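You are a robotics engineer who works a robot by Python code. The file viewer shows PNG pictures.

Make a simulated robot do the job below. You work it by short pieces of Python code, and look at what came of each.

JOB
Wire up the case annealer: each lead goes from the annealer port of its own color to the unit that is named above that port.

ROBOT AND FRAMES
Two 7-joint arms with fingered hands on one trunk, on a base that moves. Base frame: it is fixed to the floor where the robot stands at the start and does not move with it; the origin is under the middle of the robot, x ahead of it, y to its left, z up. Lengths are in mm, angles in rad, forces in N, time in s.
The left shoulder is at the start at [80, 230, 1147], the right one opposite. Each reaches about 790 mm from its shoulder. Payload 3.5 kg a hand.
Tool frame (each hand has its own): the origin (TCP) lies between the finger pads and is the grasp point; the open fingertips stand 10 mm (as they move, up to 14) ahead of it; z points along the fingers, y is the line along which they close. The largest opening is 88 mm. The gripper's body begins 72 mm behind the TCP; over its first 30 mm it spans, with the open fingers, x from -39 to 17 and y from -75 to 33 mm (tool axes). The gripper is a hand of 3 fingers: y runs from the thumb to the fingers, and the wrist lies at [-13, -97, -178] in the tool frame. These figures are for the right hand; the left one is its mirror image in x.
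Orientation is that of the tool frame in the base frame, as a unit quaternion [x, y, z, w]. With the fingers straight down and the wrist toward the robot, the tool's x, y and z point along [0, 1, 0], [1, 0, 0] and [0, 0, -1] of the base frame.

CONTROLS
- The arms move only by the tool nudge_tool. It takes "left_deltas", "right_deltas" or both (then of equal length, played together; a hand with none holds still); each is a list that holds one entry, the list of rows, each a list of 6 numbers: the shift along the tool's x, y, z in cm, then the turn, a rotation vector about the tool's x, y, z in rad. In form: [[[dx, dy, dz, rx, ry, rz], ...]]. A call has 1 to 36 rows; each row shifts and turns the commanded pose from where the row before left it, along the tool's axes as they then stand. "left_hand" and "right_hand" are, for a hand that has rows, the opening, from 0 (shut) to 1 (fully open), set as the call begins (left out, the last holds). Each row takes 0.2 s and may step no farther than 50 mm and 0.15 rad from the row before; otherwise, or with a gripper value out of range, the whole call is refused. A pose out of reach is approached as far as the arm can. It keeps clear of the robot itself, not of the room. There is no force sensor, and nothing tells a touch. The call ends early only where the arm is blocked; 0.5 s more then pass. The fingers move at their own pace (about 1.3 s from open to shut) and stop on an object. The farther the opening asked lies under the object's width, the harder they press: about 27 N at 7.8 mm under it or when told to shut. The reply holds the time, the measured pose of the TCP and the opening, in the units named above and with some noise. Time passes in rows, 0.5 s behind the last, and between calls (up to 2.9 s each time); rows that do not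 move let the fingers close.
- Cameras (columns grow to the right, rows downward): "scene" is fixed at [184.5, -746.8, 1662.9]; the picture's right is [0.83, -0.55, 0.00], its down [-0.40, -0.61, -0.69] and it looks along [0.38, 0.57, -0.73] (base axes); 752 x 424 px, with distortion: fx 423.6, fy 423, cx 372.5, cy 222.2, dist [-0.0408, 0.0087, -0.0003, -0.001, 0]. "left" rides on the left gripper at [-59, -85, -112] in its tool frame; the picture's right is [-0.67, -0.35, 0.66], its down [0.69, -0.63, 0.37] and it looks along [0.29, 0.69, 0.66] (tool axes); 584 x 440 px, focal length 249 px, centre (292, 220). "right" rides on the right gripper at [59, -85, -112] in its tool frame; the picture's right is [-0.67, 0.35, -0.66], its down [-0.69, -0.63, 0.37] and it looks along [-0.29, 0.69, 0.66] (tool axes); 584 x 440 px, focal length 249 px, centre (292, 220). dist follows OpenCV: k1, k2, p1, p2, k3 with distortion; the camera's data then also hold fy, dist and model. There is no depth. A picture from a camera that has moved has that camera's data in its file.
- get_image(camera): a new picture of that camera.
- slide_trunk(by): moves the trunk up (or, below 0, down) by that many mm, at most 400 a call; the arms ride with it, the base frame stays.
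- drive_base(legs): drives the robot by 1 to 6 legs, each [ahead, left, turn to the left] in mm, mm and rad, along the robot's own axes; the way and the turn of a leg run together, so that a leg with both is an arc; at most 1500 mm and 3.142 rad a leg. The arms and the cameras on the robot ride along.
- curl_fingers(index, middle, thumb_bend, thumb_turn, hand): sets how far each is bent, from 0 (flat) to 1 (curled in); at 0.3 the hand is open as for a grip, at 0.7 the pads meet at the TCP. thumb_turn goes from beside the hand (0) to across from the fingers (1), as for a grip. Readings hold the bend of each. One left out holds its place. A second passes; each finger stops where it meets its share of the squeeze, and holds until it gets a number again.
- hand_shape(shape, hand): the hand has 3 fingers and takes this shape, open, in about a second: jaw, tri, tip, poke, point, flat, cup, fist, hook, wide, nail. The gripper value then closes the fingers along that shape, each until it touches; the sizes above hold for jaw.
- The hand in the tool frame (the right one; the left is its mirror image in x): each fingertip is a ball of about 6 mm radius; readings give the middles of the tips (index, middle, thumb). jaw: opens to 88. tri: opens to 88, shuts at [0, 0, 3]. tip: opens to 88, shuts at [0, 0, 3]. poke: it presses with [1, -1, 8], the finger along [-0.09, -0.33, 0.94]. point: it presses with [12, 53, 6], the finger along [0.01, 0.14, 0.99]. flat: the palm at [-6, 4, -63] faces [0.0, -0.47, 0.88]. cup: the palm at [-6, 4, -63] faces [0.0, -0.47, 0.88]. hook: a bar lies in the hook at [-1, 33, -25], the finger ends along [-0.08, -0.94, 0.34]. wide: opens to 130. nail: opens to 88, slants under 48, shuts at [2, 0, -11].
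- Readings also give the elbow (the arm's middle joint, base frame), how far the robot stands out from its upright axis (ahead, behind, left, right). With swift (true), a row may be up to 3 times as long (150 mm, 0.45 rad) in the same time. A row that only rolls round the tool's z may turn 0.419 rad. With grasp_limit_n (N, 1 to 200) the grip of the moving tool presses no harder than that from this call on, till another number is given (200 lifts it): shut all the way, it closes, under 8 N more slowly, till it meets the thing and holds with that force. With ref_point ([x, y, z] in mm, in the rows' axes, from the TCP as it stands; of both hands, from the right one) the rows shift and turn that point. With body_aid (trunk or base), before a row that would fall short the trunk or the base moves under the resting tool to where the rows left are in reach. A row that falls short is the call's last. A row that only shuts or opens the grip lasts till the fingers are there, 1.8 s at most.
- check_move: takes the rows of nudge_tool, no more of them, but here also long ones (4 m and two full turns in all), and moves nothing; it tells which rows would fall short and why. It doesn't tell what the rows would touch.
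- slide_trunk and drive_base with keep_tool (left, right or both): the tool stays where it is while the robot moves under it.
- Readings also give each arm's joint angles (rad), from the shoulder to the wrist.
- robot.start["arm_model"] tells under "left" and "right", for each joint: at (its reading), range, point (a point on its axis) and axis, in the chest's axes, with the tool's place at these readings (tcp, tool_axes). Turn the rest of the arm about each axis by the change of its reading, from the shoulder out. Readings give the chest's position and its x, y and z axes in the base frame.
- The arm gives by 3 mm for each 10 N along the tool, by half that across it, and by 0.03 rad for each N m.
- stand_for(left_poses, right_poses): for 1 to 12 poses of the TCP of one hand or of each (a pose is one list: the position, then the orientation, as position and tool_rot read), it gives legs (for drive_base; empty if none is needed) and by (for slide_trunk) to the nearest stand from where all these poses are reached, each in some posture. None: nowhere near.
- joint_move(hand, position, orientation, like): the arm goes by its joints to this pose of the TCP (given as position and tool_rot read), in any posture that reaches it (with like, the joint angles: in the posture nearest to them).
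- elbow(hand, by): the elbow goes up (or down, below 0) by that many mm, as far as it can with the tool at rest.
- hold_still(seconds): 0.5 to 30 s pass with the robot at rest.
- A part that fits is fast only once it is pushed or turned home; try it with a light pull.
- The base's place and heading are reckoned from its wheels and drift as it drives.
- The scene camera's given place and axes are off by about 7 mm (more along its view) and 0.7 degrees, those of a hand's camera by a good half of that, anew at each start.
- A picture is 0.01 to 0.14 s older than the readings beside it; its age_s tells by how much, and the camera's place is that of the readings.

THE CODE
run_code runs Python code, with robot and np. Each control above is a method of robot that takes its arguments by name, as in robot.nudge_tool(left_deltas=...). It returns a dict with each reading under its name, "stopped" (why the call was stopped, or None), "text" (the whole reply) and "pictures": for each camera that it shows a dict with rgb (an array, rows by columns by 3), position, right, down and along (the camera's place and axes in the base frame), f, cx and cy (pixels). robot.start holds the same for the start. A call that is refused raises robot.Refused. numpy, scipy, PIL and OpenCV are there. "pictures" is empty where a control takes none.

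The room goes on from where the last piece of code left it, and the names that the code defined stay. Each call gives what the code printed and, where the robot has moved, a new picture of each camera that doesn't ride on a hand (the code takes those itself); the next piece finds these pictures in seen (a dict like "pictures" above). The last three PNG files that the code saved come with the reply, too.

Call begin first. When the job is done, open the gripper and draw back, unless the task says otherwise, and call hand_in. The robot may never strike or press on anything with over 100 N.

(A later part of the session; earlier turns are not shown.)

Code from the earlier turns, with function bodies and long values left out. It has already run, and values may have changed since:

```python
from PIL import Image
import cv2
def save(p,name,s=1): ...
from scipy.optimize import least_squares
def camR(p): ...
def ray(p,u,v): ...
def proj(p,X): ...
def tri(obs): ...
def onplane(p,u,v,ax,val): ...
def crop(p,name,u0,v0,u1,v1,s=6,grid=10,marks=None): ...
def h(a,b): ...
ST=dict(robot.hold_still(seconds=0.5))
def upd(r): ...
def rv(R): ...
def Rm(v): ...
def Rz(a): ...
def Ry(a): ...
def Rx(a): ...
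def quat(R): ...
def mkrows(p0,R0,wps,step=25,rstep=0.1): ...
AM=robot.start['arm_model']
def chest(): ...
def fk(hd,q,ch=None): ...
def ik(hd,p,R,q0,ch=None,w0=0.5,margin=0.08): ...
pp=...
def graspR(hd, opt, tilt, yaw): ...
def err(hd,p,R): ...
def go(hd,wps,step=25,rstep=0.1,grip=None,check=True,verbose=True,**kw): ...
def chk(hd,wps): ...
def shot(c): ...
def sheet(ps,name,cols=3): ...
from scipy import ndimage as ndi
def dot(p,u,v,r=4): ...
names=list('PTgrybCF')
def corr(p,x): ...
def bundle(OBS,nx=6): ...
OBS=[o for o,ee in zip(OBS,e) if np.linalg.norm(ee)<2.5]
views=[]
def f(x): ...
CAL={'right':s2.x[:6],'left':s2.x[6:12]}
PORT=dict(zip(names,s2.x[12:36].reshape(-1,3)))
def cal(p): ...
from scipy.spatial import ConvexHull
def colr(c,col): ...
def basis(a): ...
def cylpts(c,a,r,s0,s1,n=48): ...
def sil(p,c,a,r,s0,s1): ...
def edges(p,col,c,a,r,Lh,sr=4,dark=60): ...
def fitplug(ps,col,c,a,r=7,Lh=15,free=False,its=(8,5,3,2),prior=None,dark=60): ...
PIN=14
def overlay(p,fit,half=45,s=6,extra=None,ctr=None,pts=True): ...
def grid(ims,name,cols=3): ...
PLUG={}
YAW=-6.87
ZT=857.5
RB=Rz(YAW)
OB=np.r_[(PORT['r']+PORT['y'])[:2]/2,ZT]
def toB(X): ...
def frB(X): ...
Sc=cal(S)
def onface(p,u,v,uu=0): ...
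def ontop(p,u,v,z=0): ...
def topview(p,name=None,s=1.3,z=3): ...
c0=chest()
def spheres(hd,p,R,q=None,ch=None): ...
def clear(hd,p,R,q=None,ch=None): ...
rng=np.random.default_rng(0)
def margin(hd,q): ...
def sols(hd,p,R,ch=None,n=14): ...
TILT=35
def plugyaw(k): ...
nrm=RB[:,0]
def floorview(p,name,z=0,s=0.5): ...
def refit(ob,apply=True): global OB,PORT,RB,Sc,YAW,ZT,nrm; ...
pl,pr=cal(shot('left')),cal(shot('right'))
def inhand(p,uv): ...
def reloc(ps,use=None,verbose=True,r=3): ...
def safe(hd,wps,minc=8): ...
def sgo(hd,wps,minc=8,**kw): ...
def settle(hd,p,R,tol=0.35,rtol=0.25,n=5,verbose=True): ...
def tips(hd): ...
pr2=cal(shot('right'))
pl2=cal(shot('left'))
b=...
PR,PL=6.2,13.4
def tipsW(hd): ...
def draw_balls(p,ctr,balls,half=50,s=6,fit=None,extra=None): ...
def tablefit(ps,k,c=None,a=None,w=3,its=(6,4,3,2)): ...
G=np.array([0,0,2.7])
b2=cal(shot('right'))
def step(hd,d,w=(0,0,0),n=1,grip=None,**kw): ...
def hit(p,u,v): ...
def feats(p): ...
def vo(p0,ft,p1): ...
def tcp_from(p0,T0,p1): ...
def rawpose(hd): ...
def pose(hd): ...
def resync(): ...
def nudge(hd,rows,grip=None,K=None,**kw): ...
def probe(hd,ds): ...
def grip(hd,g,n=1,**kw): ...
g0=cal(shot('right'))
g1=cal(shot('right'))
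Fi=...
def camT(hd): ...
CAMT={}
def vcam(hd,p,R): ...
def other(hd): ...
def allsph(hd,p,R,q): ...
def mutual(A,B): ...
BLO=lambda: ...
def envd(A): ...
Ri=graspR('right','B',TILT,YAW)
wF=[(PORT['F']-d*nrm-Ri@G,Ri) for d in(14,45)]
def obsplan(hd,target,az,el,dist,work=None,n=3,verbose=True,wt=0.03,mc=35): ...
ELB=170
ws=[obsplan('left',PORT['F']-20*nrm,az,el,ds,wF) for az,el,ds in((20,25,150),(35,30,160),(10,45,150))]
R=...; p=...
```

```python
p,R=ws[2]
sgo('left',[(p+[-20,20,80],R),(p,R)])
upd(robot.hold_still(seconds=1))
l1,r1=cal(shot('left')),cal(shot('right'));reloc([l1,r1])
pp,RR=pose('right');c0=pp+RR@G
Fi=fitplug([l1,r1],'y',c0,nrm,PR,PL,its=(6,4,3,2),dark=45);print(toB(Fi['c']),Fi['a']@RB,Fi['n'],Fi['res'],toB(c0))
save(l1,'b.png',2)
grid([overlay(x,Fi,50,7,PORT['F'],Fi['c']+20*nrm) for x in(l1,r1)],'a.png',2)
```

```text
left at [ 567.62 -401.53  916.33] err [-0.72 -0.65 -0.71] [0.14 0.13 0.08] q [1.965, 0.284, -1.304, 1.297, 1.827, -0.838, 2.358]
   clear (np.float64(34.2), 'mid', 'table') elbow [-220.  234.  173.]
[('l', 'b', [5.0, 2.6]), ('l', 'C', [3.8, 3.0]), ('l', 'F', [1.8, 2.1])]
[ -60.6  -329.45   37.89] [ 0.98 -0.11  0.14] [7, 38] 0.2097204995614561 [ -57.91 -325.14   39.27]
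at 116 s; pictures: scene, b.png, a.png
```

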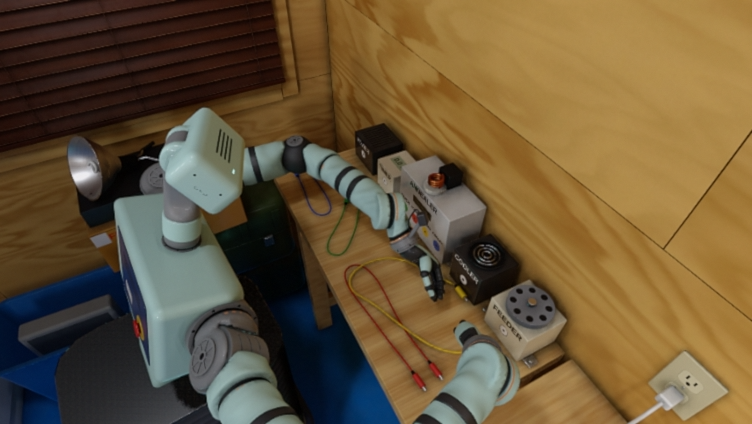

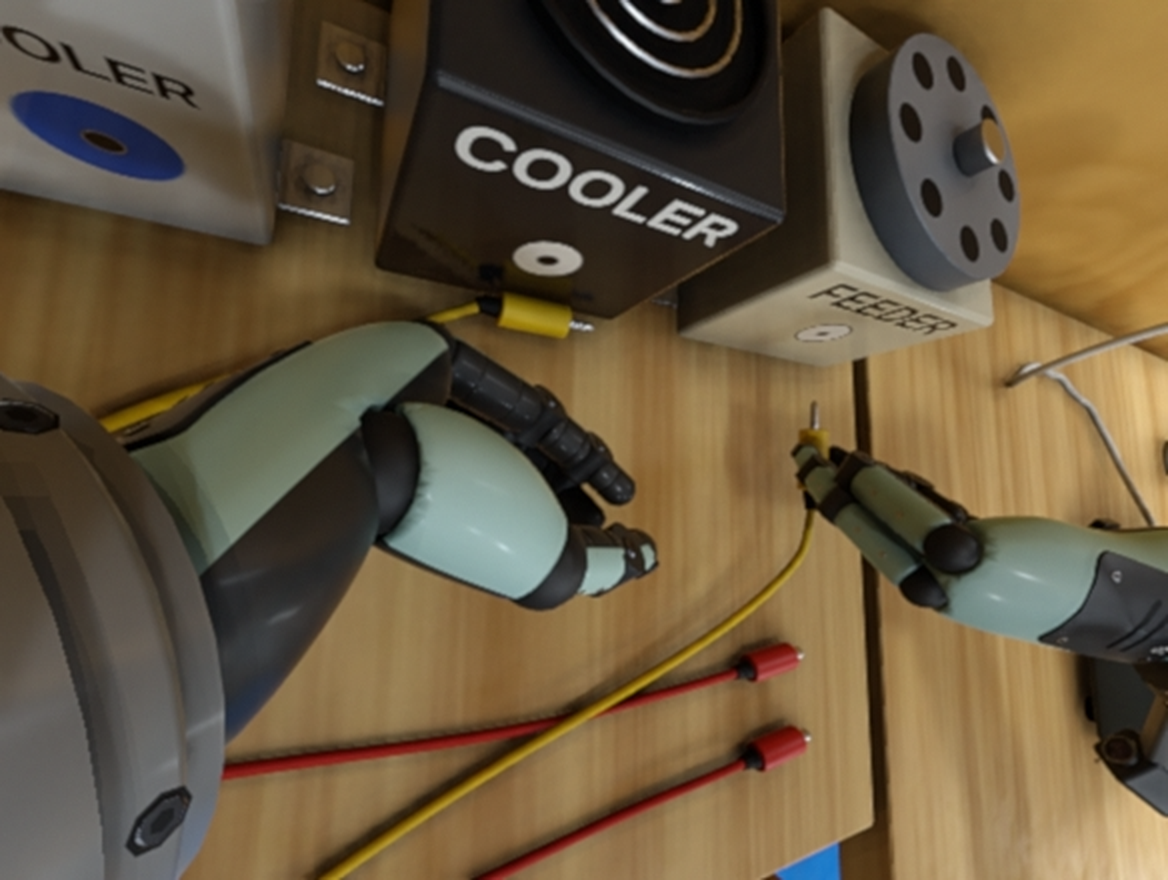

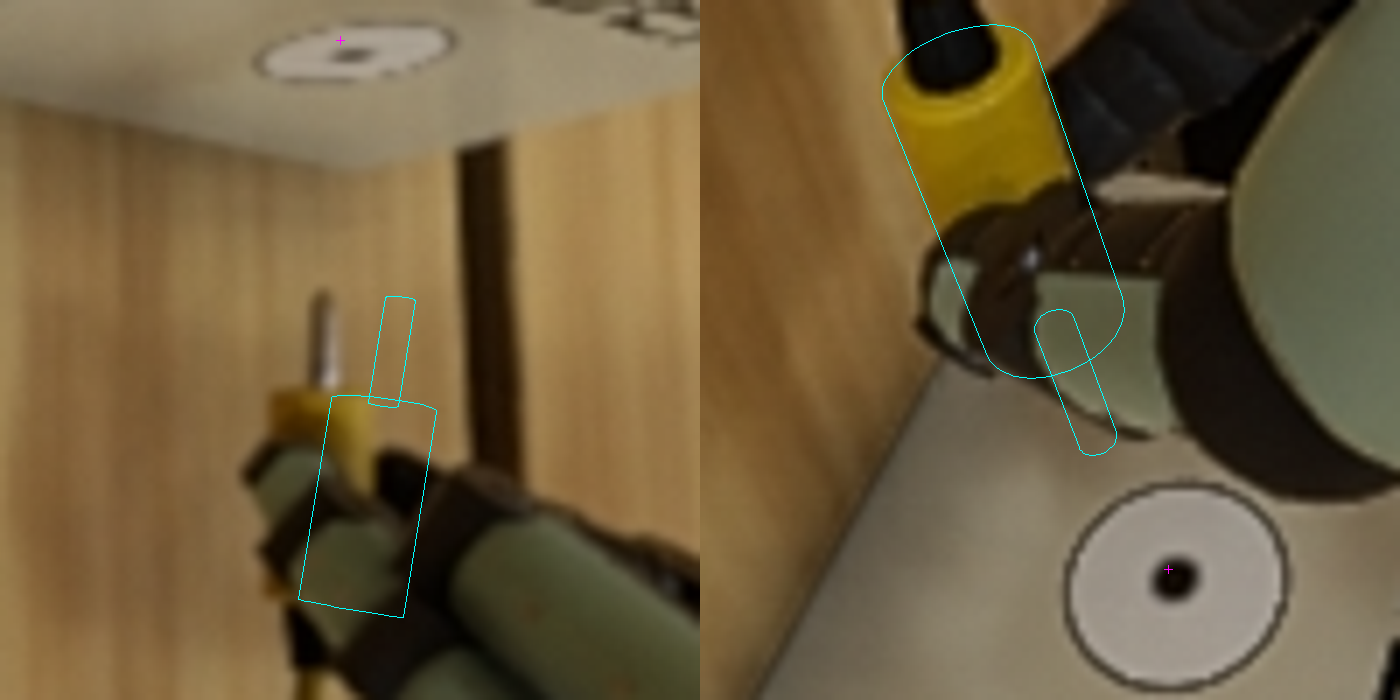

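```python
PB={n:np.array([0,v,40.]) for n,v in zip(names,[320,185,75,25,-25,-75,-185,-325])}
CAL0={k:v.copy() for k,v in CAL.items()}
def uncal(p):
    x=CAL0[p['cam']];q=dict(p);R=camR(p).T@Rm(x[3:6]/1000).T;q['position']=p['position']-R@x[:3];q['right'],q['down'],q['along']=R.T;return q
DATA=[(v,0,[(n,np.array(d)) for p,n,d in OBS if p is v]) for v in views]
for v in(pl,pr,pl2,pr2,b,b2,l1):
    ob=reloc([v],r=4);DATA.append((uncal(v),1,[(n,d) for _,n,d in ob]))
DATA.append((uncal(r1),1,[('F',np.array(dot(r1,295,315,3)))]+[(n,np.array(dot(r1,*uv,1))) for n,uv in(('b',(354.5,160)),('y',(360,145)))]))
print(DATA[-1][2],proj(r1,np.array([PORT[n] for n in'Fby'])))
def calib(DATA,tilt=1e-3):
    ns=max(d[1] for d in DATA)+1
    def un(x):
        return {'right':x[:6],'left':x[6:12]},x[12],x[13:13+6*ns].reshape(-1,6),x[13+6*ns:].reshape(-1,6)
    def f(x):
        c,z,B,dv=un(x);o=[]
        for i,(v,s,ob) in enumerate(DATA):
            Rb=Rm(np.r_[B[s,4:6]/1000,0])@Rz(-6.87+B[s,3]/10);Ob=np.array([674.8,-214.5,857.5+z])+B[s,:3]
            q=corr(v,c[v['cam']]+dv[i]);o.append((np.atleast_2d(proj(q,np.array([PB[n] for n,_ in ob])@Rb.T+Ob))-np.array([d for _,d in ob])).ravel()/0.15)
        return np.r_[np.concatenate(o),x[:12]/np.tile([4,4,4,7,7,7],2),(dv/[.55,.55,.55,1.5,1.5,1.5]).ravel(),B[:,2]/.3,(B[:,4:]/tilt).ravel()]
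    s=least_squares(f,np.zeros(13+6*ns+6*len(DATA)),loss='soft_l1',f_scale=2);c,z,B,dv=un(s.x)
    print(c,'z',z,'\n',B,'\ndv std',dv.std(0),'cost',s.cost,'sig',np.sqrt(np.diag(np.linalg.inv(s.jac.T@s.jac)))[:13]);return c,z,B,dv
res=calib(DATA);print(res[3][-8:])
res2=calib(DATA,5)
```

```text
[('l', 'g', [0.3, 1.0]), ('l', 'r', [0.1, 1.3]), ('l', 'y', [0.1, 1.5]), ('l', 'b', [0.2, 1.8]), ('l', 'C', [-0.0, 2.7])]
[('r', 'y', [0.2, -0.2]), ('r', 'b', [-0.0, -0.3]), ('r', 'C', [-0.6, -0.6]), ('r', 'F', [-0.9, -0.4])]
[('l', 'T', [0.5, -1.2]), ('l', 'g', [0.1, -0.5]), ('l', 'r', [-0.0, -0.3]), ('l', 'y', [-0.1, -0.1]), ('l', 'b', [-0.2, 0.1]), ('l', 'C', [-0.2, 0.4])]
[('r', 'b', [0.7, 0.8]), ('r', 'C', [0.2, 0.8])]
[('r', 'b', [-0.3, -0.4]), ('r', 'C', [-0.6, 0.2])]
[('r', 'b', [0.1, 1.7])]
[('l', 'b', [5.7, 2.9]), ('l', 'C', [4.1, 3.0]), ('l', 'F', [1.8, 2.1])]
[('F', array([294.43, 315.34])), ('b', array([351.98, 160.13])), ('y', array([358.61, 144.22]))] [[293.39 313.84]
 [354.09 158.61]
 [359.7  144.28]]
{'right': array([  4.28,   3.68,   3.74,   2.99,   2.64, -10.53]), 'left': array([-4.39,  3.08,  2.78, -2.23,  1.25,  3.5 ])} z 3.2194399007364365 
 [[-0.02  0.19 -0.34  0.39  0.   -0.  ]
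 [-0.5   2.38  0.34  2.44 -0.    0.  ]] 
dv std [0.23 0.41 0.51 0.83 0.96 1.51] cost 83.41976919480487 sig [0.58 0.53 0.44 1.33 1.34 0.83 0.51 0.45 0.51 1.24 1.25 0.85 0.57]
[[-0.16 -0.41  0.02  0.54 -0.63 -1.16]
 [ 0.22  0.52 -0.42 -0.09 -0.72 -0.94]
 [-0.06  0.37 -0.43 -1.67 -0.29 -0.16]
 [-0.48 -0.01  0.65 -0.29 -0.31 -1.1 ]
 [ 0.06  0.31  1.15 -1.09  0.54 -0.62]
 [-0.24  0.08  0.11 -0.22 -0.34 -0.24]
 [-0.45 -0.3  -0.5   0.13  3.06  0.22]
 [-0.37 -0.94  0.33 -0.18  2.04  6.94]]
{'right': array([  4.26,   3.77,   3.8 ,   3.13,   2.61, -10.38]), 'left': array([-4.37,  3.04,  2.81, -2.29,  1.25,  3.64])} z 3.1637902349992824 
 [[-0.    0.19 -0.33  0.43  0.31 -0.04]
 [-0.46  2.3   0.33  2.29 -0.34  0.04]] 
dv std [0.23 0.41 0.51 0.81 0.99 1.45] cost 83.26756984803292 sig [0.58 0.56 0.45 1.39 1.35 1.14 0.51 0.49 0.52 1.25 1.39 1.07 0.61]
at 116 s; pictures: none, as the robot has not moved
```

```python
DATA[-1]=(DATA[-1][0],1,DATA[-1][2][:1])
def applycal(res,st):
    global OB,RB,YAW,ZT,nrm,PORT,Sc,CAL0
    c,z,B,dv=res;CAL.update(c);CAL0={k:v.copy() for k,v in CAL.items()}
    O2=np.array([674.8,-214.5,857.5+z])+B[st,:3];Y2=-6.87+B[st,3]/10;setbench(O2,Y2)
def setbench(O2,Y2):
    global OB,RB,YAW,ZT,nrm,PORT,Sc
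    dR=Rz(Y2-YAW);T=lambda X:O2+dR@(X-OB)
    for k in PLUG:PLUG[k]['c']=T(PLUG[k]['c']);PLUG[k]['a']=dR@PLUG[k]['a']
    Sc=dict(Sc);Sc['position']=T(Sc['position'])
    for k in('right','down','along'):Sc[k]=dR@Sc[k]
    OB=np.array(O2);YAW=Y2;RB=Rz(YAW);ZT=OB[2];nrm=RB[:,0];PORT={n:frB(PB[n]) for n in names}
res=calib(DATA);applycal(res,1)
def anchor(p,n,uv=None,r=3,verbose=True):
    X=PORT[n];d=dot(p,*(proj(p,X) if uv is None else uv),r);o,v=ray(p,*d);sh=X-(o+v*((X-o)@v))
    if verbose:print('anchor',p['cam'],n,np.round(d,2),'shift',sh@RB)
    return dict(p,position=p['position']+sh)
def snap(hd):return cal(shot(hd))
l1,r1=snap('left'),snap('right');reloc([l1,r1])
la,ra=anchor(l1,'F'),anchor(r1,'F')
crop(la,'a.png',385,192,430,262,14,5);crop(ra,'b.png',245,215,320,335,8,5)
```

```text
{'right': array([  4.72,   3.48,   3.75,   3.04,   0.69, -11.42]), 'left': array([-4.47,  3.14,  2.64, -2.84,  1.2 ,  3.25])} z 3.258937343502688 
 [[-0.12  0.4  -0.33  0.9   0.   -0.  ]
 [-0.6   2.58  0.33  2.31  0.   -0.  ]] 
dv std [0.25 0.4  0.48 0.86 0.88 0.61] cost 49.572204744092076 sig [0.58 0.53 0.46 1.4  1.46 0.84 0.52 0.45 0.52 1.25 1.25 0.86 0.59]
[('l', 'b', [0.8, 1.0]), ('l', 'C', [0.9, 1.1]), ('l', 'F', [-0.9, 0.4])]
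anchor left F [410.83 166.48] shift [ 0.25 -0.36  0.65]
anchor right F [294.44 315.33] shift [-0.63  0.64 -0.84]
at 116 s; pictures: a.png, b.png
```

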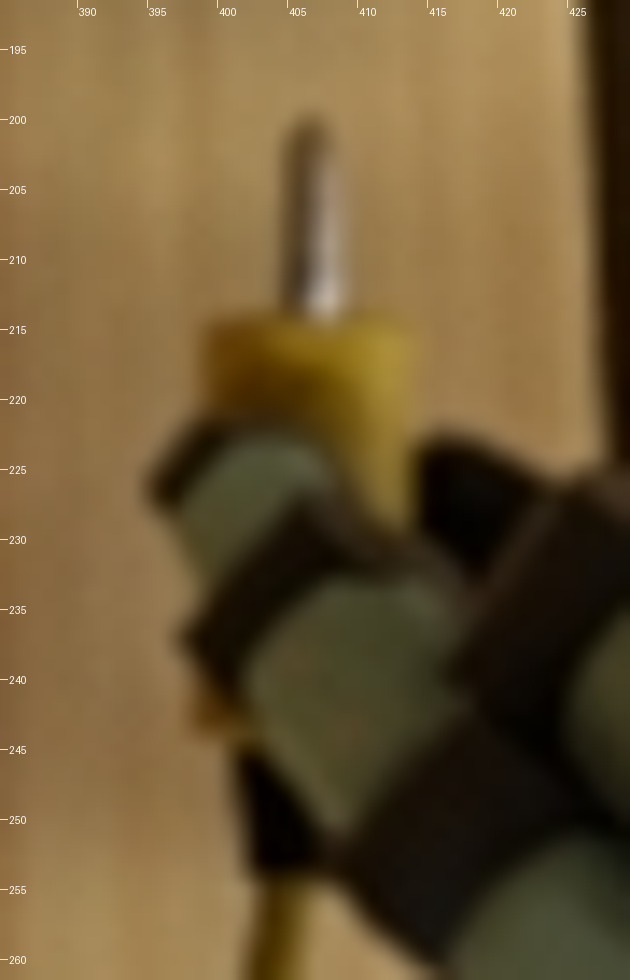

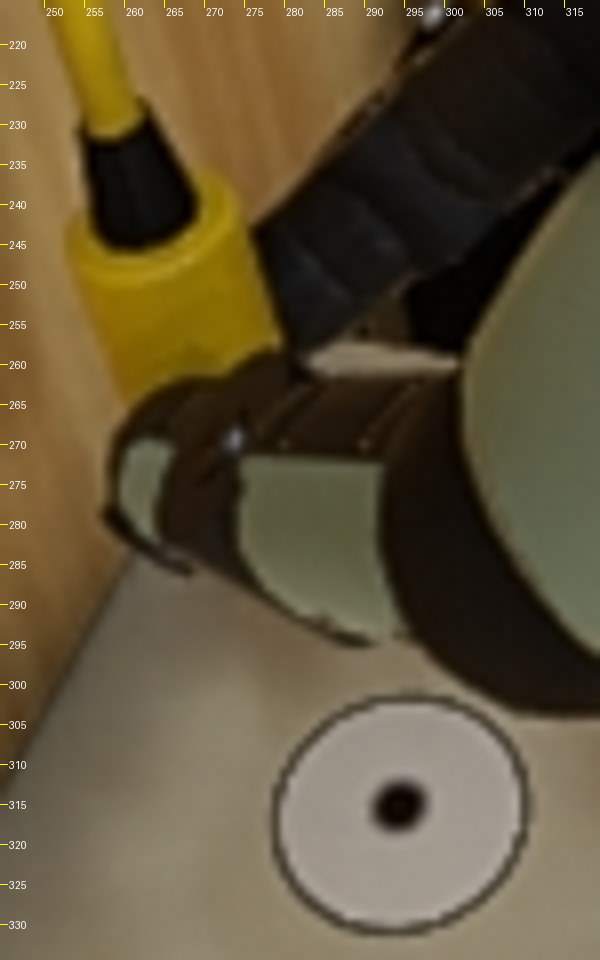

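```python
PINL={'y':14.,'g':14.,'r':9.,'b':9.};SRL=10.
def heldfit(ps,col,c,a,marks,its=(3,2,2),wm=3,dark=25,pri=None):
    # marks: (view index, place along the axis from the body's middle, u, v)
    def prior(cc,aa):
        o=[(proj(ps[i],cc+s*aa)-[u,v])*wm for i,s,u,v in marks]
        if pri:o.append(pri(cc,aa))
        return np.concatenate(o)
    _,u,v=basis(a);c=np.array(c,float)
    un=lambda x:(c+x[:3],(a+x[3]*u+x[4]*v)/np.linalg.norm(a+x[3]*u+x[4]*v))
    s=least_squares(lambda x:np.r_[prior(*un(x)),x[:3]*.1,x[3:]*3],np.zeros(5));c1,a1=un(s.x)
    F=fitplug(ps,col,c1,a1,PR,PL,its=its,prior=prior,dark=dark)
    print('marks only',toB(c1),a1@RB,'| fit',toB(F['c']),F['a']@RB,F['n'],round(F['res'],2),'mark res',(prior(F['c'],F['a'])/wm).round(1))
    return F
def report(F,n,col):
    tip=F['c']+(PL+PINL[col])*F['a'];a=F['a']@RB
    print('tip rel hole',(tip-PORT[n])@RB,'yaw',np.degrees(np.arctan2(a[1],a[0])).round(1),'pitch',np.degrees(np.arcsin(a[2])).round(1))
    return tip
def ov2(p,F,col,half=45,s=7,n=None,ctr=None):
    from PIL import ImageDraw
    global PIN
    PIN=PINL[col];ctr=F['c']+10*F['a'] if ctr is None else ctr
    im=Image.fromarray(overlay(p,F,half,s,None if n is None else PORT[n],ctr));d=ImageDraw.Draw(im);u,v=proj(p,ctr);u0,v0=int(u)-half,int(v)-half
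    q=proj(p,np.vstack([cylpts(F['c'],F['a'],4.2,-PL,-PL,24)[:24],cylpts(F['c'],F['a'],2.6,-PL-SRL,0,24)[:24]]));q=q[ConvexHull(q).vertices]
    q=[tuple(x) for x in (q-[u0,v0]+.5)*s];d.line(q+q[:1],fill=(255,255,255))
    q=[tuple(x) for x in (proj(p,cylpts(F['c'],F['a'],PR,-PL,0,32)[:32])-[u0,v0]+.5)*s];d.line(q+q[:1],fill=(0,255,255))
    for u in range((u0//10+1)*10,u0+2*half,10):d.text(((u-u0+.5)*s+2,2),str(u));d.line([(u-u0+.5)*s,0,(u-u0+.5)*s,12],fill=(255,255,0))
    for v in range((v0//10+1)*10,v0+2*half,10):d.text((12,(v-v0+.5)*s-5),str(v));d.line([0,(v-v0+.5)*s,10,(v-v0+.5)*s],fill=(255,255,0))
    return np.array(im)
Fh=heldfit([la,ra],'y',c0,nrm,[(0,PL+14,406.5,199.7),(0,PL,406.8,214.3),(0,-PL-SRL,404.8,254.2),(1,-PL-SRL,258.4,228.7),(1,-PL,263.5,242.5)])
report(Fh,'F','y')
grid([ov2(x,Fh,'y',50,7,'F',Fh['c']+15*nrm) for x in(la,ra)],'a.png',2)
```

```text
marks only [ -57.52 -323.85   33.02] [ 1.   -0.03  0.07] | fit [ -58.04 -324.43   33.07] [ 1.   -0.04  0.06] [6, 38] 0.21 mark res [ 1.   0.6 -0.   0.9  0.   1.1 -0.  -0.  -0.3 -0. ]
tip rel hole [-30.72  -0.63  -5.2 ] yaw -2.5 pitch 3.6
at 116 s; pictures: a.png
```

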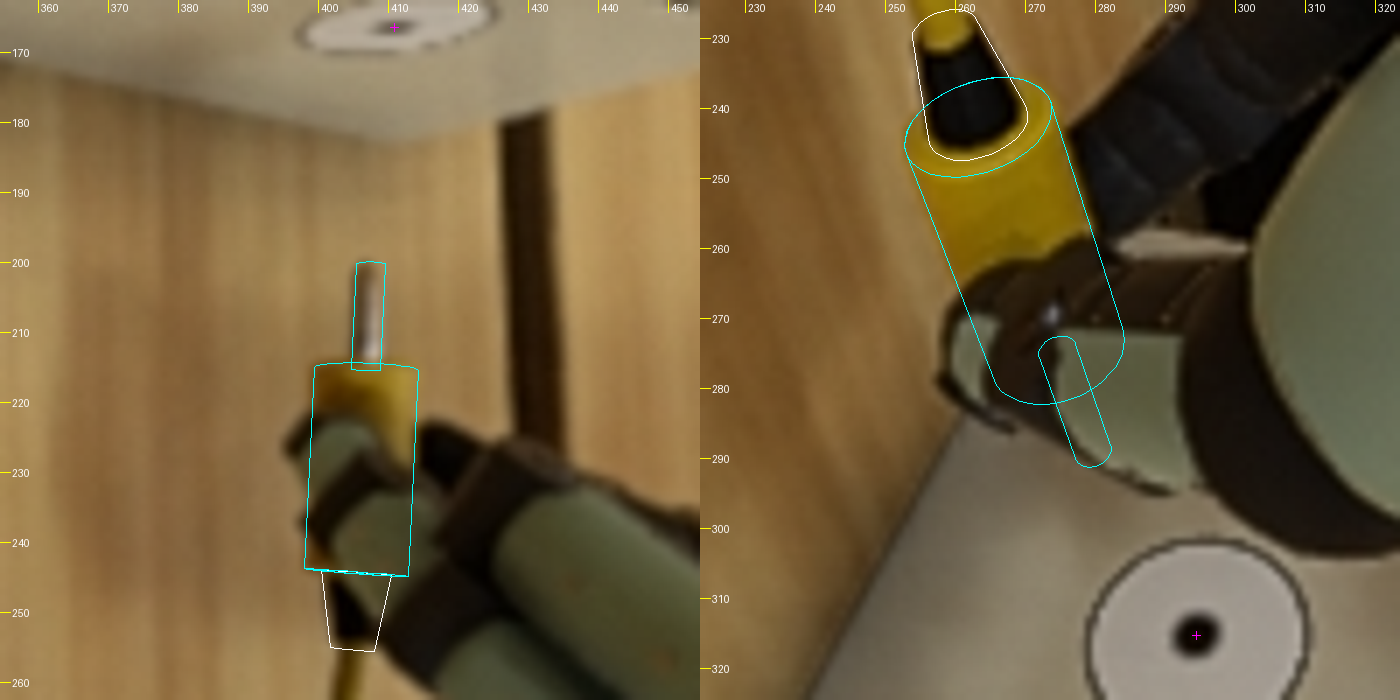

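```python
HELD={}
def keep(hd,F,cam,col):
    HELD[hd]=dict(c=camR(cam)@(F['c']-cam['position']),a=camR(cam)@F['a'],col=col)
    t,C=camT(hd);print('plug in tool',t+C@HELD[hd]['c'],C@HELD[hd]['a'])
def plug_from(hd,cam):
    H=HELD[hd];return dict(c=cam['position']+camR(cam).T@H['c'],a=camR(cam).T@H['a'],r=PR,Lh=PL)
def align(hd,F,n,gap,off=(0,0),rot=1.0,gain=1.0,sp=5,col=None):
    col=col or HELD[hd]['col'];tip=F['c']+(PL+PINL[col])*F['a'];ax=np.cross(F['a'],nrm);w=ax/max(np.linalg.norm(ax),1e-9)*np.arcsin(min(np.linalg.norm(ax),1))*rot
    goal=PORT[n]+RB@np.array([-gap,off[0],off[1]]);e=(goal-tip)@RB;e[1:]*=gain
    p,R=pose(hd);dR=Rm(w);p1=tip+RB@e+dR@(p-tip)
    print('move',(p1-p)@RB,'turn',np.degrees(w)@RB)
    return nudge(hd,mkrows(p,R,[(p1,dR@R)],sp,0.03))
keep('right',Fh,ra,'y')
align('right',Fh,'F',24)
upd(robot.hold_still(seconds=.5))
l1,r1=snap('left'),snap('right');la,ra=anchor(l1,'F'),anchor(r1,'F')
Fh=plug_from('right',ra);report(Fh,'F','y')
grid([ov2(x,Fh,'y',45,8,'F',Fh['c']+12*nrm) for x in(la,ra)],'a.png',2)
```

```text
plug in tool [2.74 1.53 5.13] [-0.85 -0.05  0.52]
move [ 7.14 -0.6   6.98] turn [0.   3.63 2.51]
anchor left F [410.82 166.4 ] shift [ 0.18 -0.39  0.65]
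anchor right F [285.7 310.3] shift [-0.35  0.5  -0.11]
tip rel hole [-24.4   -0.42   1.54] yaw -0.2 pitch 0.3
at 118 s; pictures: scene, a.png
```

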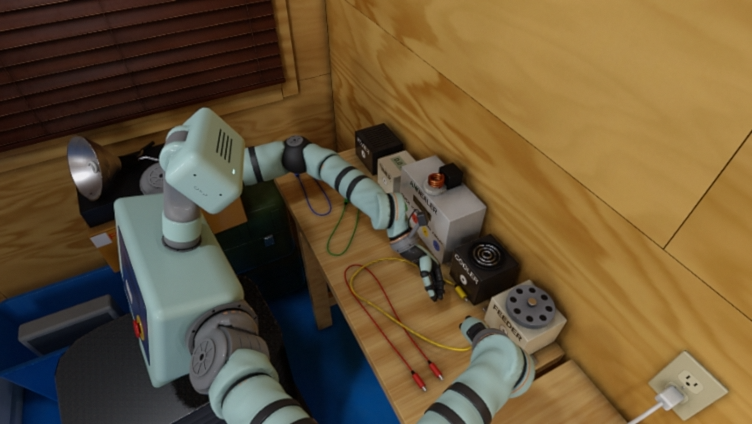

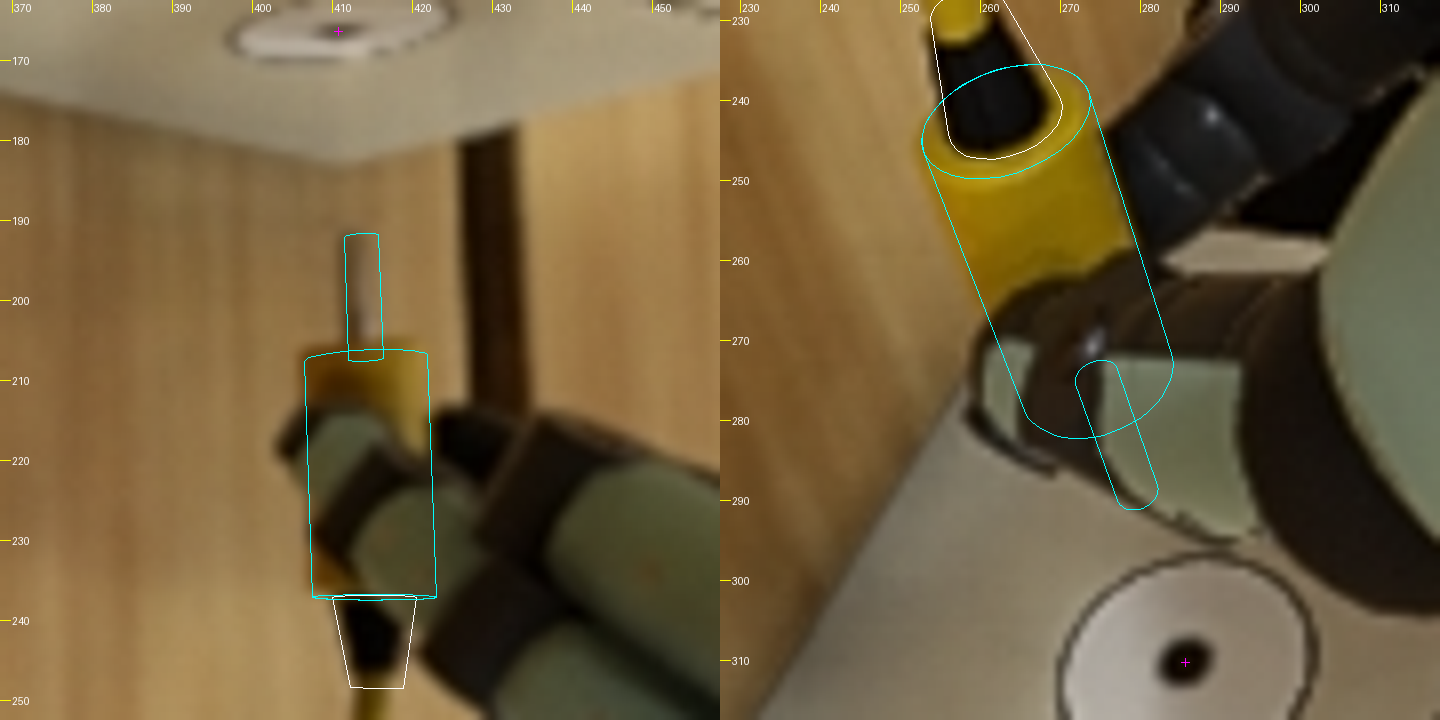

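```python
print(ST['right_grip_width'],tips('right'))
Fn=heldfit([la,ra],'y',Fh['c'],Fh['a'],[(0,PL+14,413.3,191.7),(0,PL,413.7,206.3),(0,-PL-SRL,414.6,246.5),(1,-PL-SRL,257.6,229.8),(1,-PL,262.6,243.2)])
report(Fn,'F','y');keep('right',Fn,ra,'y')
def cr(p,u0,v0,w,h_,s):return np.array(Image.fromarray(p['rgb']).crop((u0,v0,u0+w,v0+h_)).resize((w*s,h_*s),Image.BICUBIC))
ims=[cr(x,240,215,60,80,7) for x in(g0,g1,DATA[-1][0],r1)]
for im in ims:im[::70]=255;im[:,::70]=255
grid(ims,'a.png',4)
```

```text
5.1 [[ -0.3  10.9   4.9]
 [ -7.5  -1.5 -48.6]
 [ -1.2  -7.1   2.2]]
marks only [ -50.73 -325.54   40.49] [ 1.   -0.03  0.  ] | fit [ -51.   -325.13   40.91] [1.   0.01 0.02] [3, 38] 0.15 mark res [ 0.  -0.5 -0.   0.2  0.   1.1 -0.3 -0.1 -0.   0.1]
tip rel hole [-23.61   0.05   1.54] yaw 0.4 pitch 1.3
plug in tool [2.32 1.7  5.98] [-0.86 -0.04  0.51]
at 118 s; pictures: a.png
```

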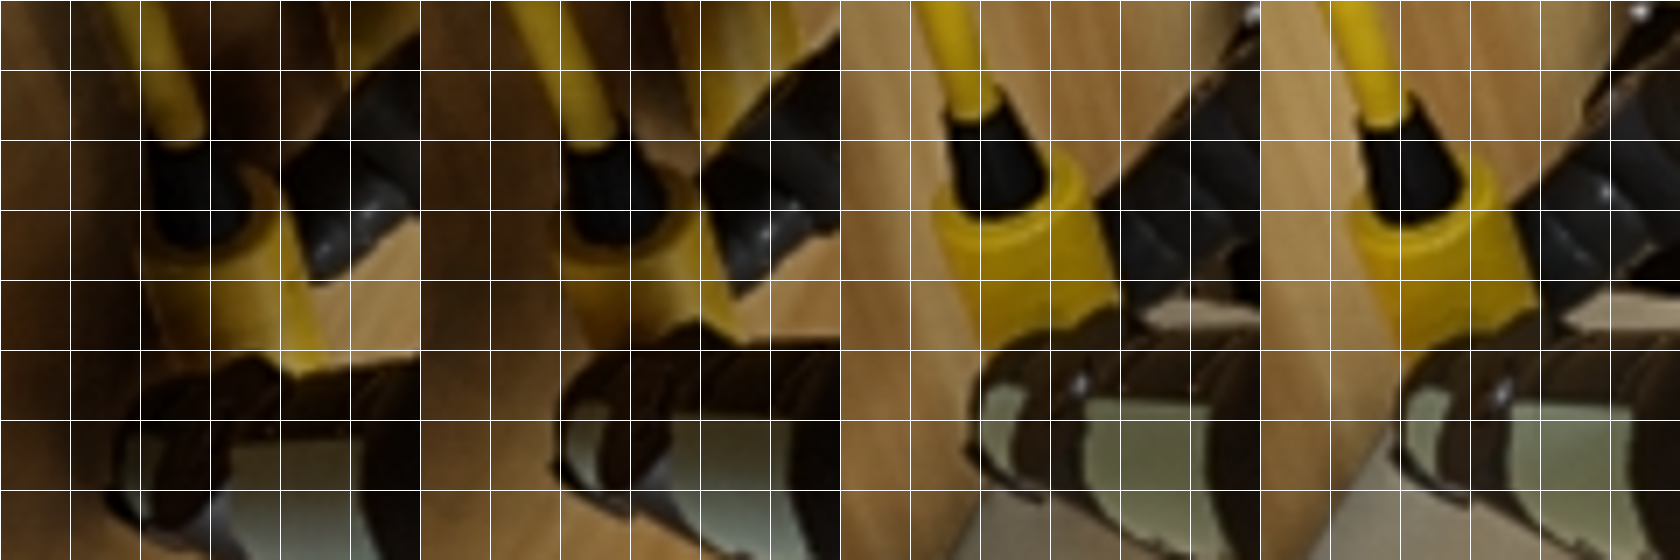

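```python
def vo2(p0,p1):
    # true pose of p1 from the anchored picture p0, using the reported change as a first guess
    g,f,X=feats(p0);g1=cv2.cvtColor(p1['rgb'],cv2.COLOR_RGB2GRAY)
    f1=proj(p1,X).astype(np.float32).reshape(-1,1,2)
    hp=lambda g:np.clip(128+200*(np.log(g+12.)-ndi.gaussian_filter(np.log(g+12.),6)),0,255).astype(np.uint8)
    f1,st,_=cv2.calcOpticalFlowPyrLK(hp(g),hp(g1),f.reshape(-1,1,2),f1,winSize=(13,13),maxLevel=1,flags=cv2.OPTFLOW_USE_INITIAL_FLOW)
    ok=(st[:,0]>0)&np.array([not inhand(p1,x) for x in f1[:,0]])
    x=np.zeros(6)
    for fs in(1,.3):
        s=least_squares(lambda x:np.r_[(proj(corr(p1,x),X[ok])-f1[ok,0]).ravel(),x*[.3,.3,.3,.15,.15,.15]],x,loss='cauchy',f_scale=fs);x=s.x
    print('vo',x,ok.sum(),'inl',(np.abs(s.fun[:-6]).reshape(-1,2).max(1)<.5).sum())
    return corr(p1,x)
align('right',Fn,'F',5)
ra0=ra;l1,r1=snap('left'),snap('right');la=anchor(l1,'F');ra=vo2(ra0,r1)
Fh=plug_from('right',ra);report(Fh,'F','y')
grid([ov2(x,Fh,'y',45,8,'F',Fh['c']+4*nrm) for x in(la,ra)],'a.png',2)
crop(la,'b.png',390,155,435,225,14,5)
```

```text
move [18.72  0.14 -0.89] turn [-0.    1.31 -0.38]
anchor left F [410.8  166.45] shift [ 0.22 -0.39  0.67]
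vo [-0.96  1.73  1.    0.62  2.65  0.29] 117 inl 26
tip rel hole [-4.21  1.12 -0.84] yaw -0.1 pitch 0.1
at 120 s; pictures: scene, a.png, b.png
```

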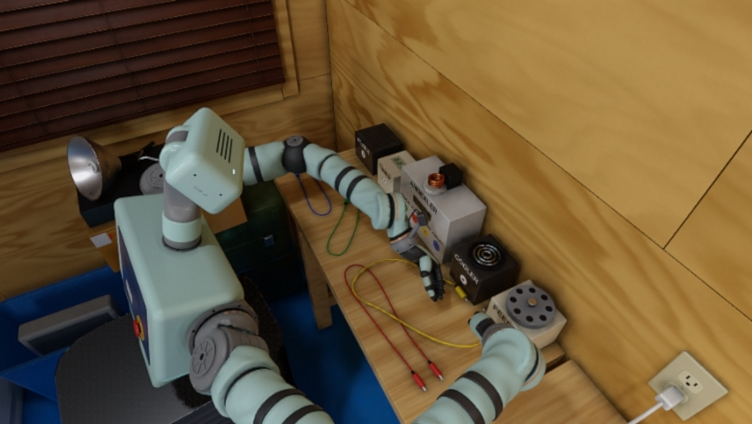

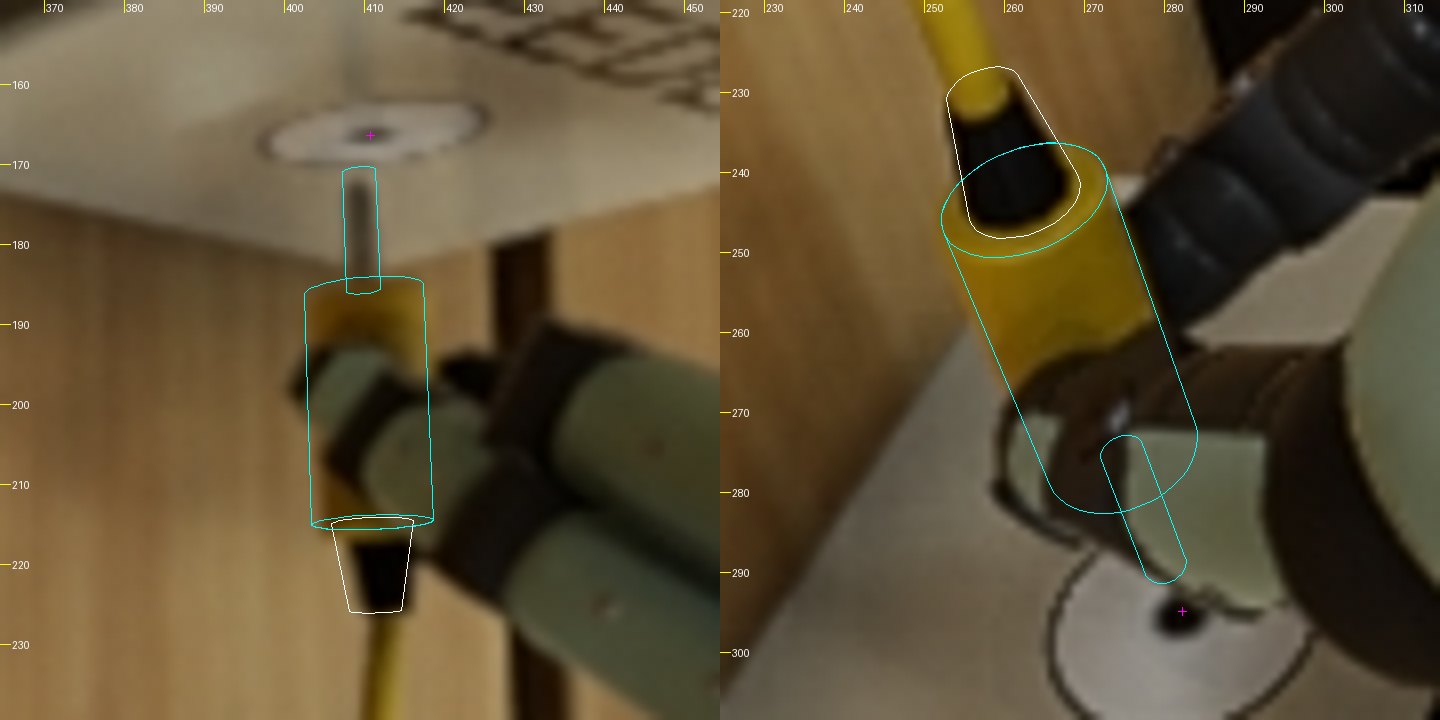

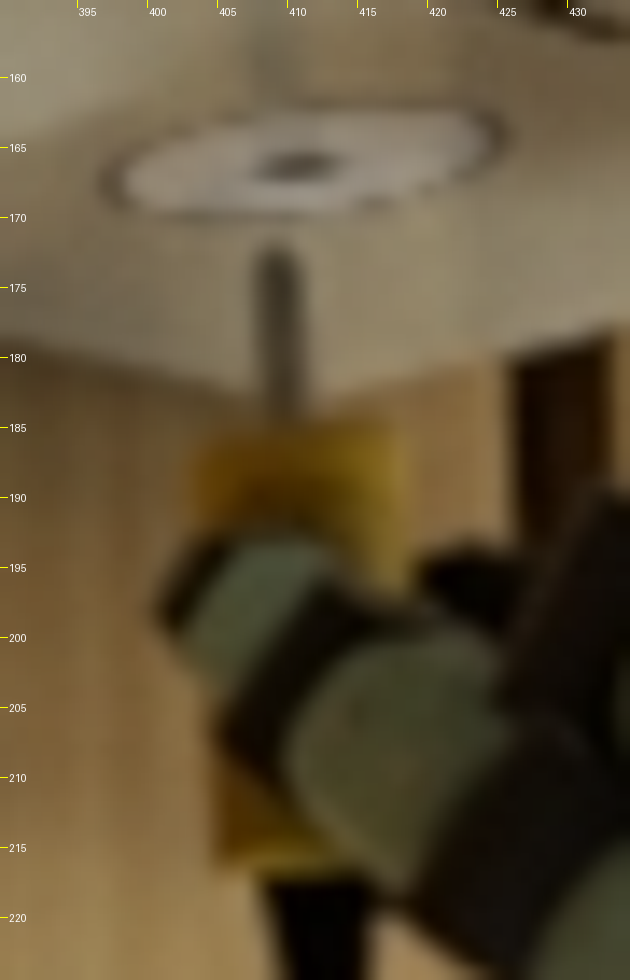

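```python
def anchor_uv(p,n,uv):
    X=PORT[n];o,v=ray(p,*uv);return dict(p,position=p['position']+X-(o+v*((X-o)@v)))
ra=anchor_uv(r1,'F',(281.7,295.8))
Fn=heldfit([la,ra],'y',Fh['c'],Fh['a'],[(0,PL+14,409.2,171.7),(0,PL,410,185.3),(0,-PL-SRL,412.6,226.3),(1,-PL-SRL,257.2,230.3),(1,-PL,262.2,243.6)])
report(Fn,'F','y');keep('right',Fn,ra,'y')
align('right',Fn,'F',3,rot=0.7)
l1,r1=snap('left'),snap('right');la=anchor_uv(l1,'F',(410.8,166.45))
Fh=plug_from('right',r1);report(Fh,'F','y')
crop(la,'b.png',390,155,435,225,14,5);crop(r1,'a.png',245,220,305,315,10,5)
```

```text
marks only [ -32.3  -323.45   39.66] [ 1.    0.02 -0.  ] | fit [ -32.83 -323.72   39.7 ] [ 1.    0.02 -0.01] [4, 39] 0.17 mark res [-0.1  0.3  0.1  1.6 -0.   0.9 -0.3  0.   0.  -0. ]
tip rel hole [-5.44  1.94 -0.52] yaw 1.4 pitch -0.4
plug in tool [2.34 1.97 6.36] [-0.86 -0.01  0.51]
move [ 2.35 -1.46  0.36] turn [-0.   -0.31 -0.97]
tip rel hole [-1.59 -1.02 -0.22] yaw 0.5 pitch -0.2
at 121 s; pictures: scene, b.png, a.png
```

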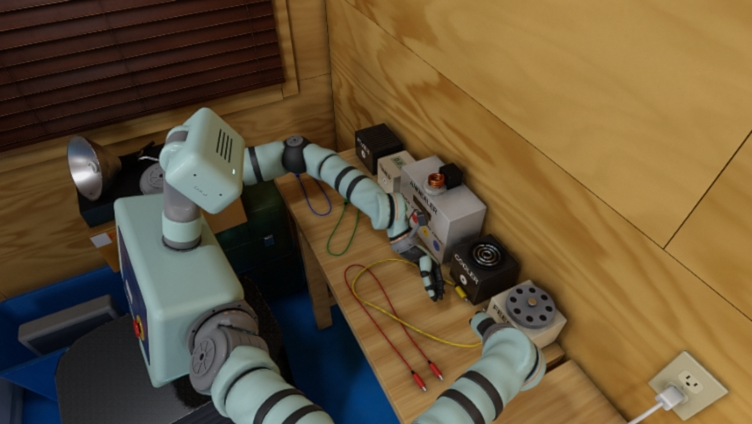

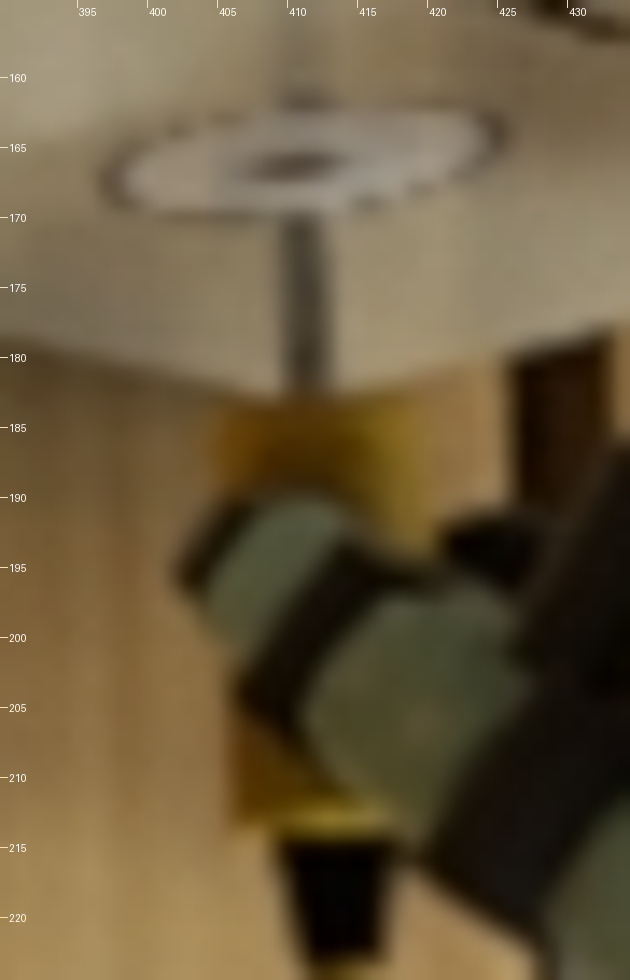

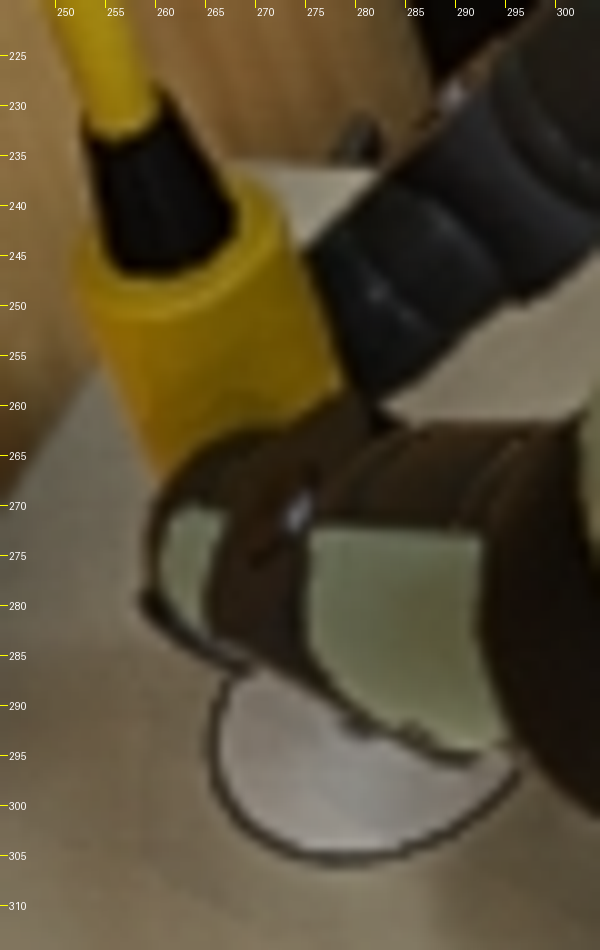

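```python
ra=anchor_uv(r1,'F',(281.2,291.3))
Fn=heldfit([la,ra],'y',Fh['c'],Fh['a'],[(0,PL+14,411.1,169),(0,PL,411.6,183),(0,-PL-SRL,413.7,223.4),(1,-PL-SRL,257.0,230.5),(1,-PL,262.0,243.8)])
report(Fn,'F','y')
def push(hd,n,ds,half=36,s=6,name='a.png'):
    o=other(hd);A=[];B=[];p0=rawpose(hd)[0];cum=0
    for d in ds:
        if np.any(d):step(hd,nrm*d if np.isscalar(d) else RB@np.array(d,float),n=2,K=0);cum+=d if np.isscalar(d) else d[0]
        a,b=snap(o),snap(hd);u,v=proj(a,PORT[n]-14*nrm);A.append(cr(a,int(u)-half,int(v)-half,2*half,2*half,s))
        u,v=proj(b,pose(hd)[0]+3*nrm);B.append(cr(b,int(u)-half,int(v)-half,2*half,2*half,s))
        print('cmd',cum,'read',(rawpose(hd)[0]-p0)@RB,'w',ST[hd+'_grip_width'])
    grid(A+B,name,len(A));return a,b
l1,r1=push('right','F',[0,3,3])
```

```text
marks only [ -29.78 -324.98   40.1 ] [1.   0.01 0.01] | fit [ -30.   -324.95   40.04] [1.   0.01 0.01] [0, 38] 0.11 mark res [ 0.   0.  -0.   1.  -0.8  0.7 -0.5  0.   0.1  0. ]
tip rel hole [-2.61  0.31  0.42] yaw 0.5 pitch 0.8
cmd 0 read [0. 0. 0.] w 5.1
cmd 3 read [3.83 0.85 0.1 ] w 5.1
cmd 6 read [4.14 0.78 0.4 ] w 5.2
at 122 s; pictures: scene, a.png
```

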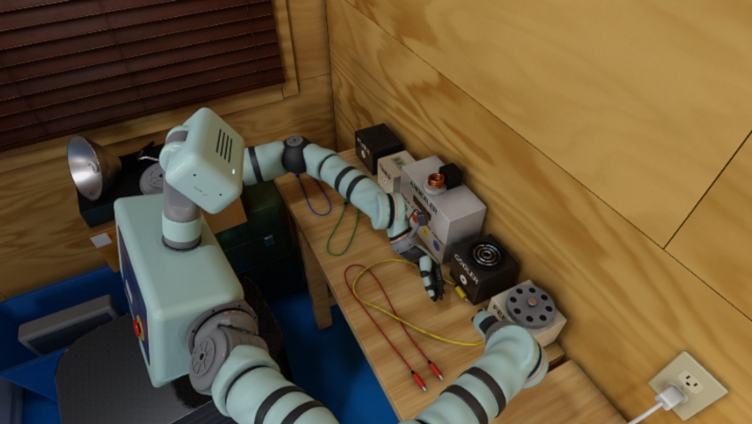

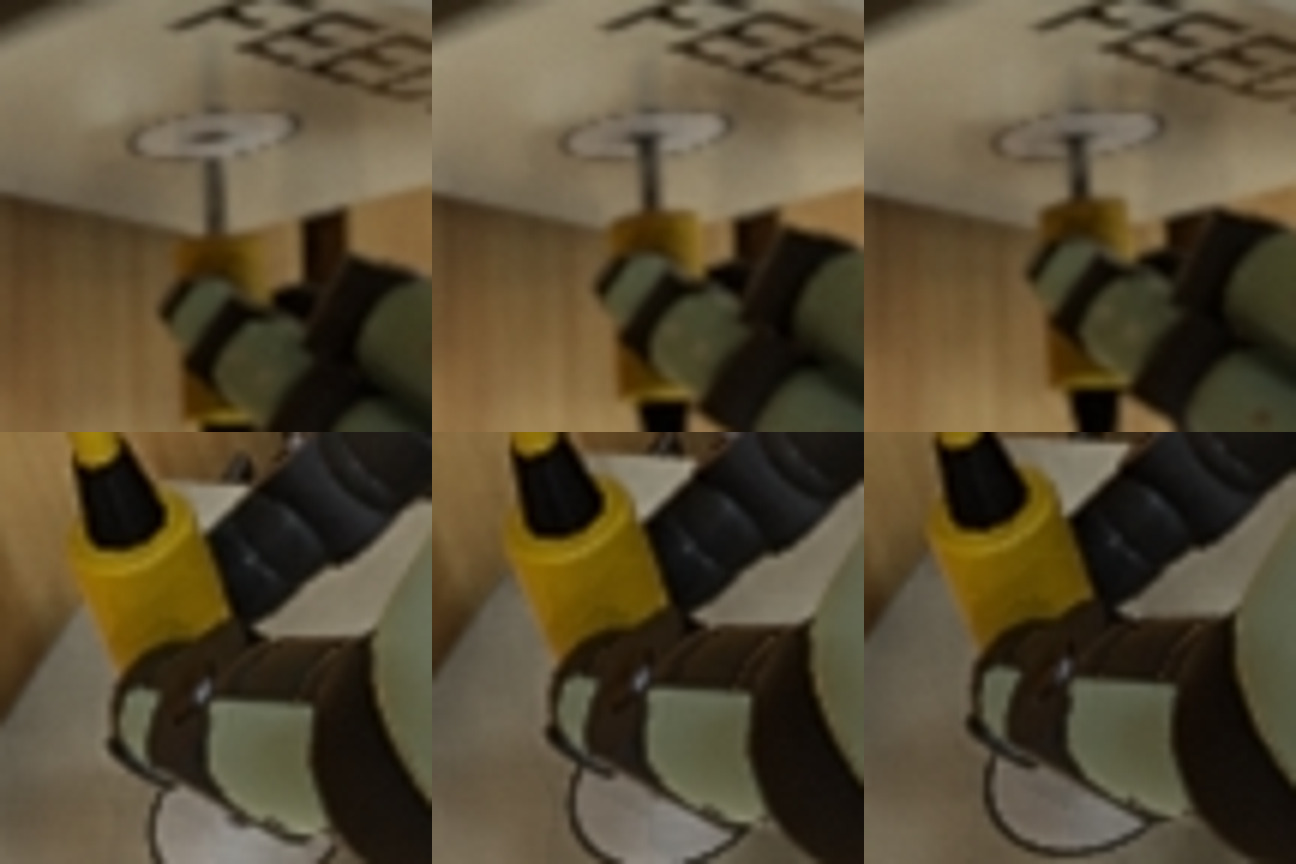

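```python
l1,r1=push('right','F',[3,3,3])
```

```text
cmd 3 read [3.96 0.56 1.3 ] w 6.2
cmd 6 read [ 6.78 -0.32  0.6 ] w 0.0
cmd 9 read [10.43  1.21  0.7 ] w 0.0
at 125 s; pictures: scene, a.png
```

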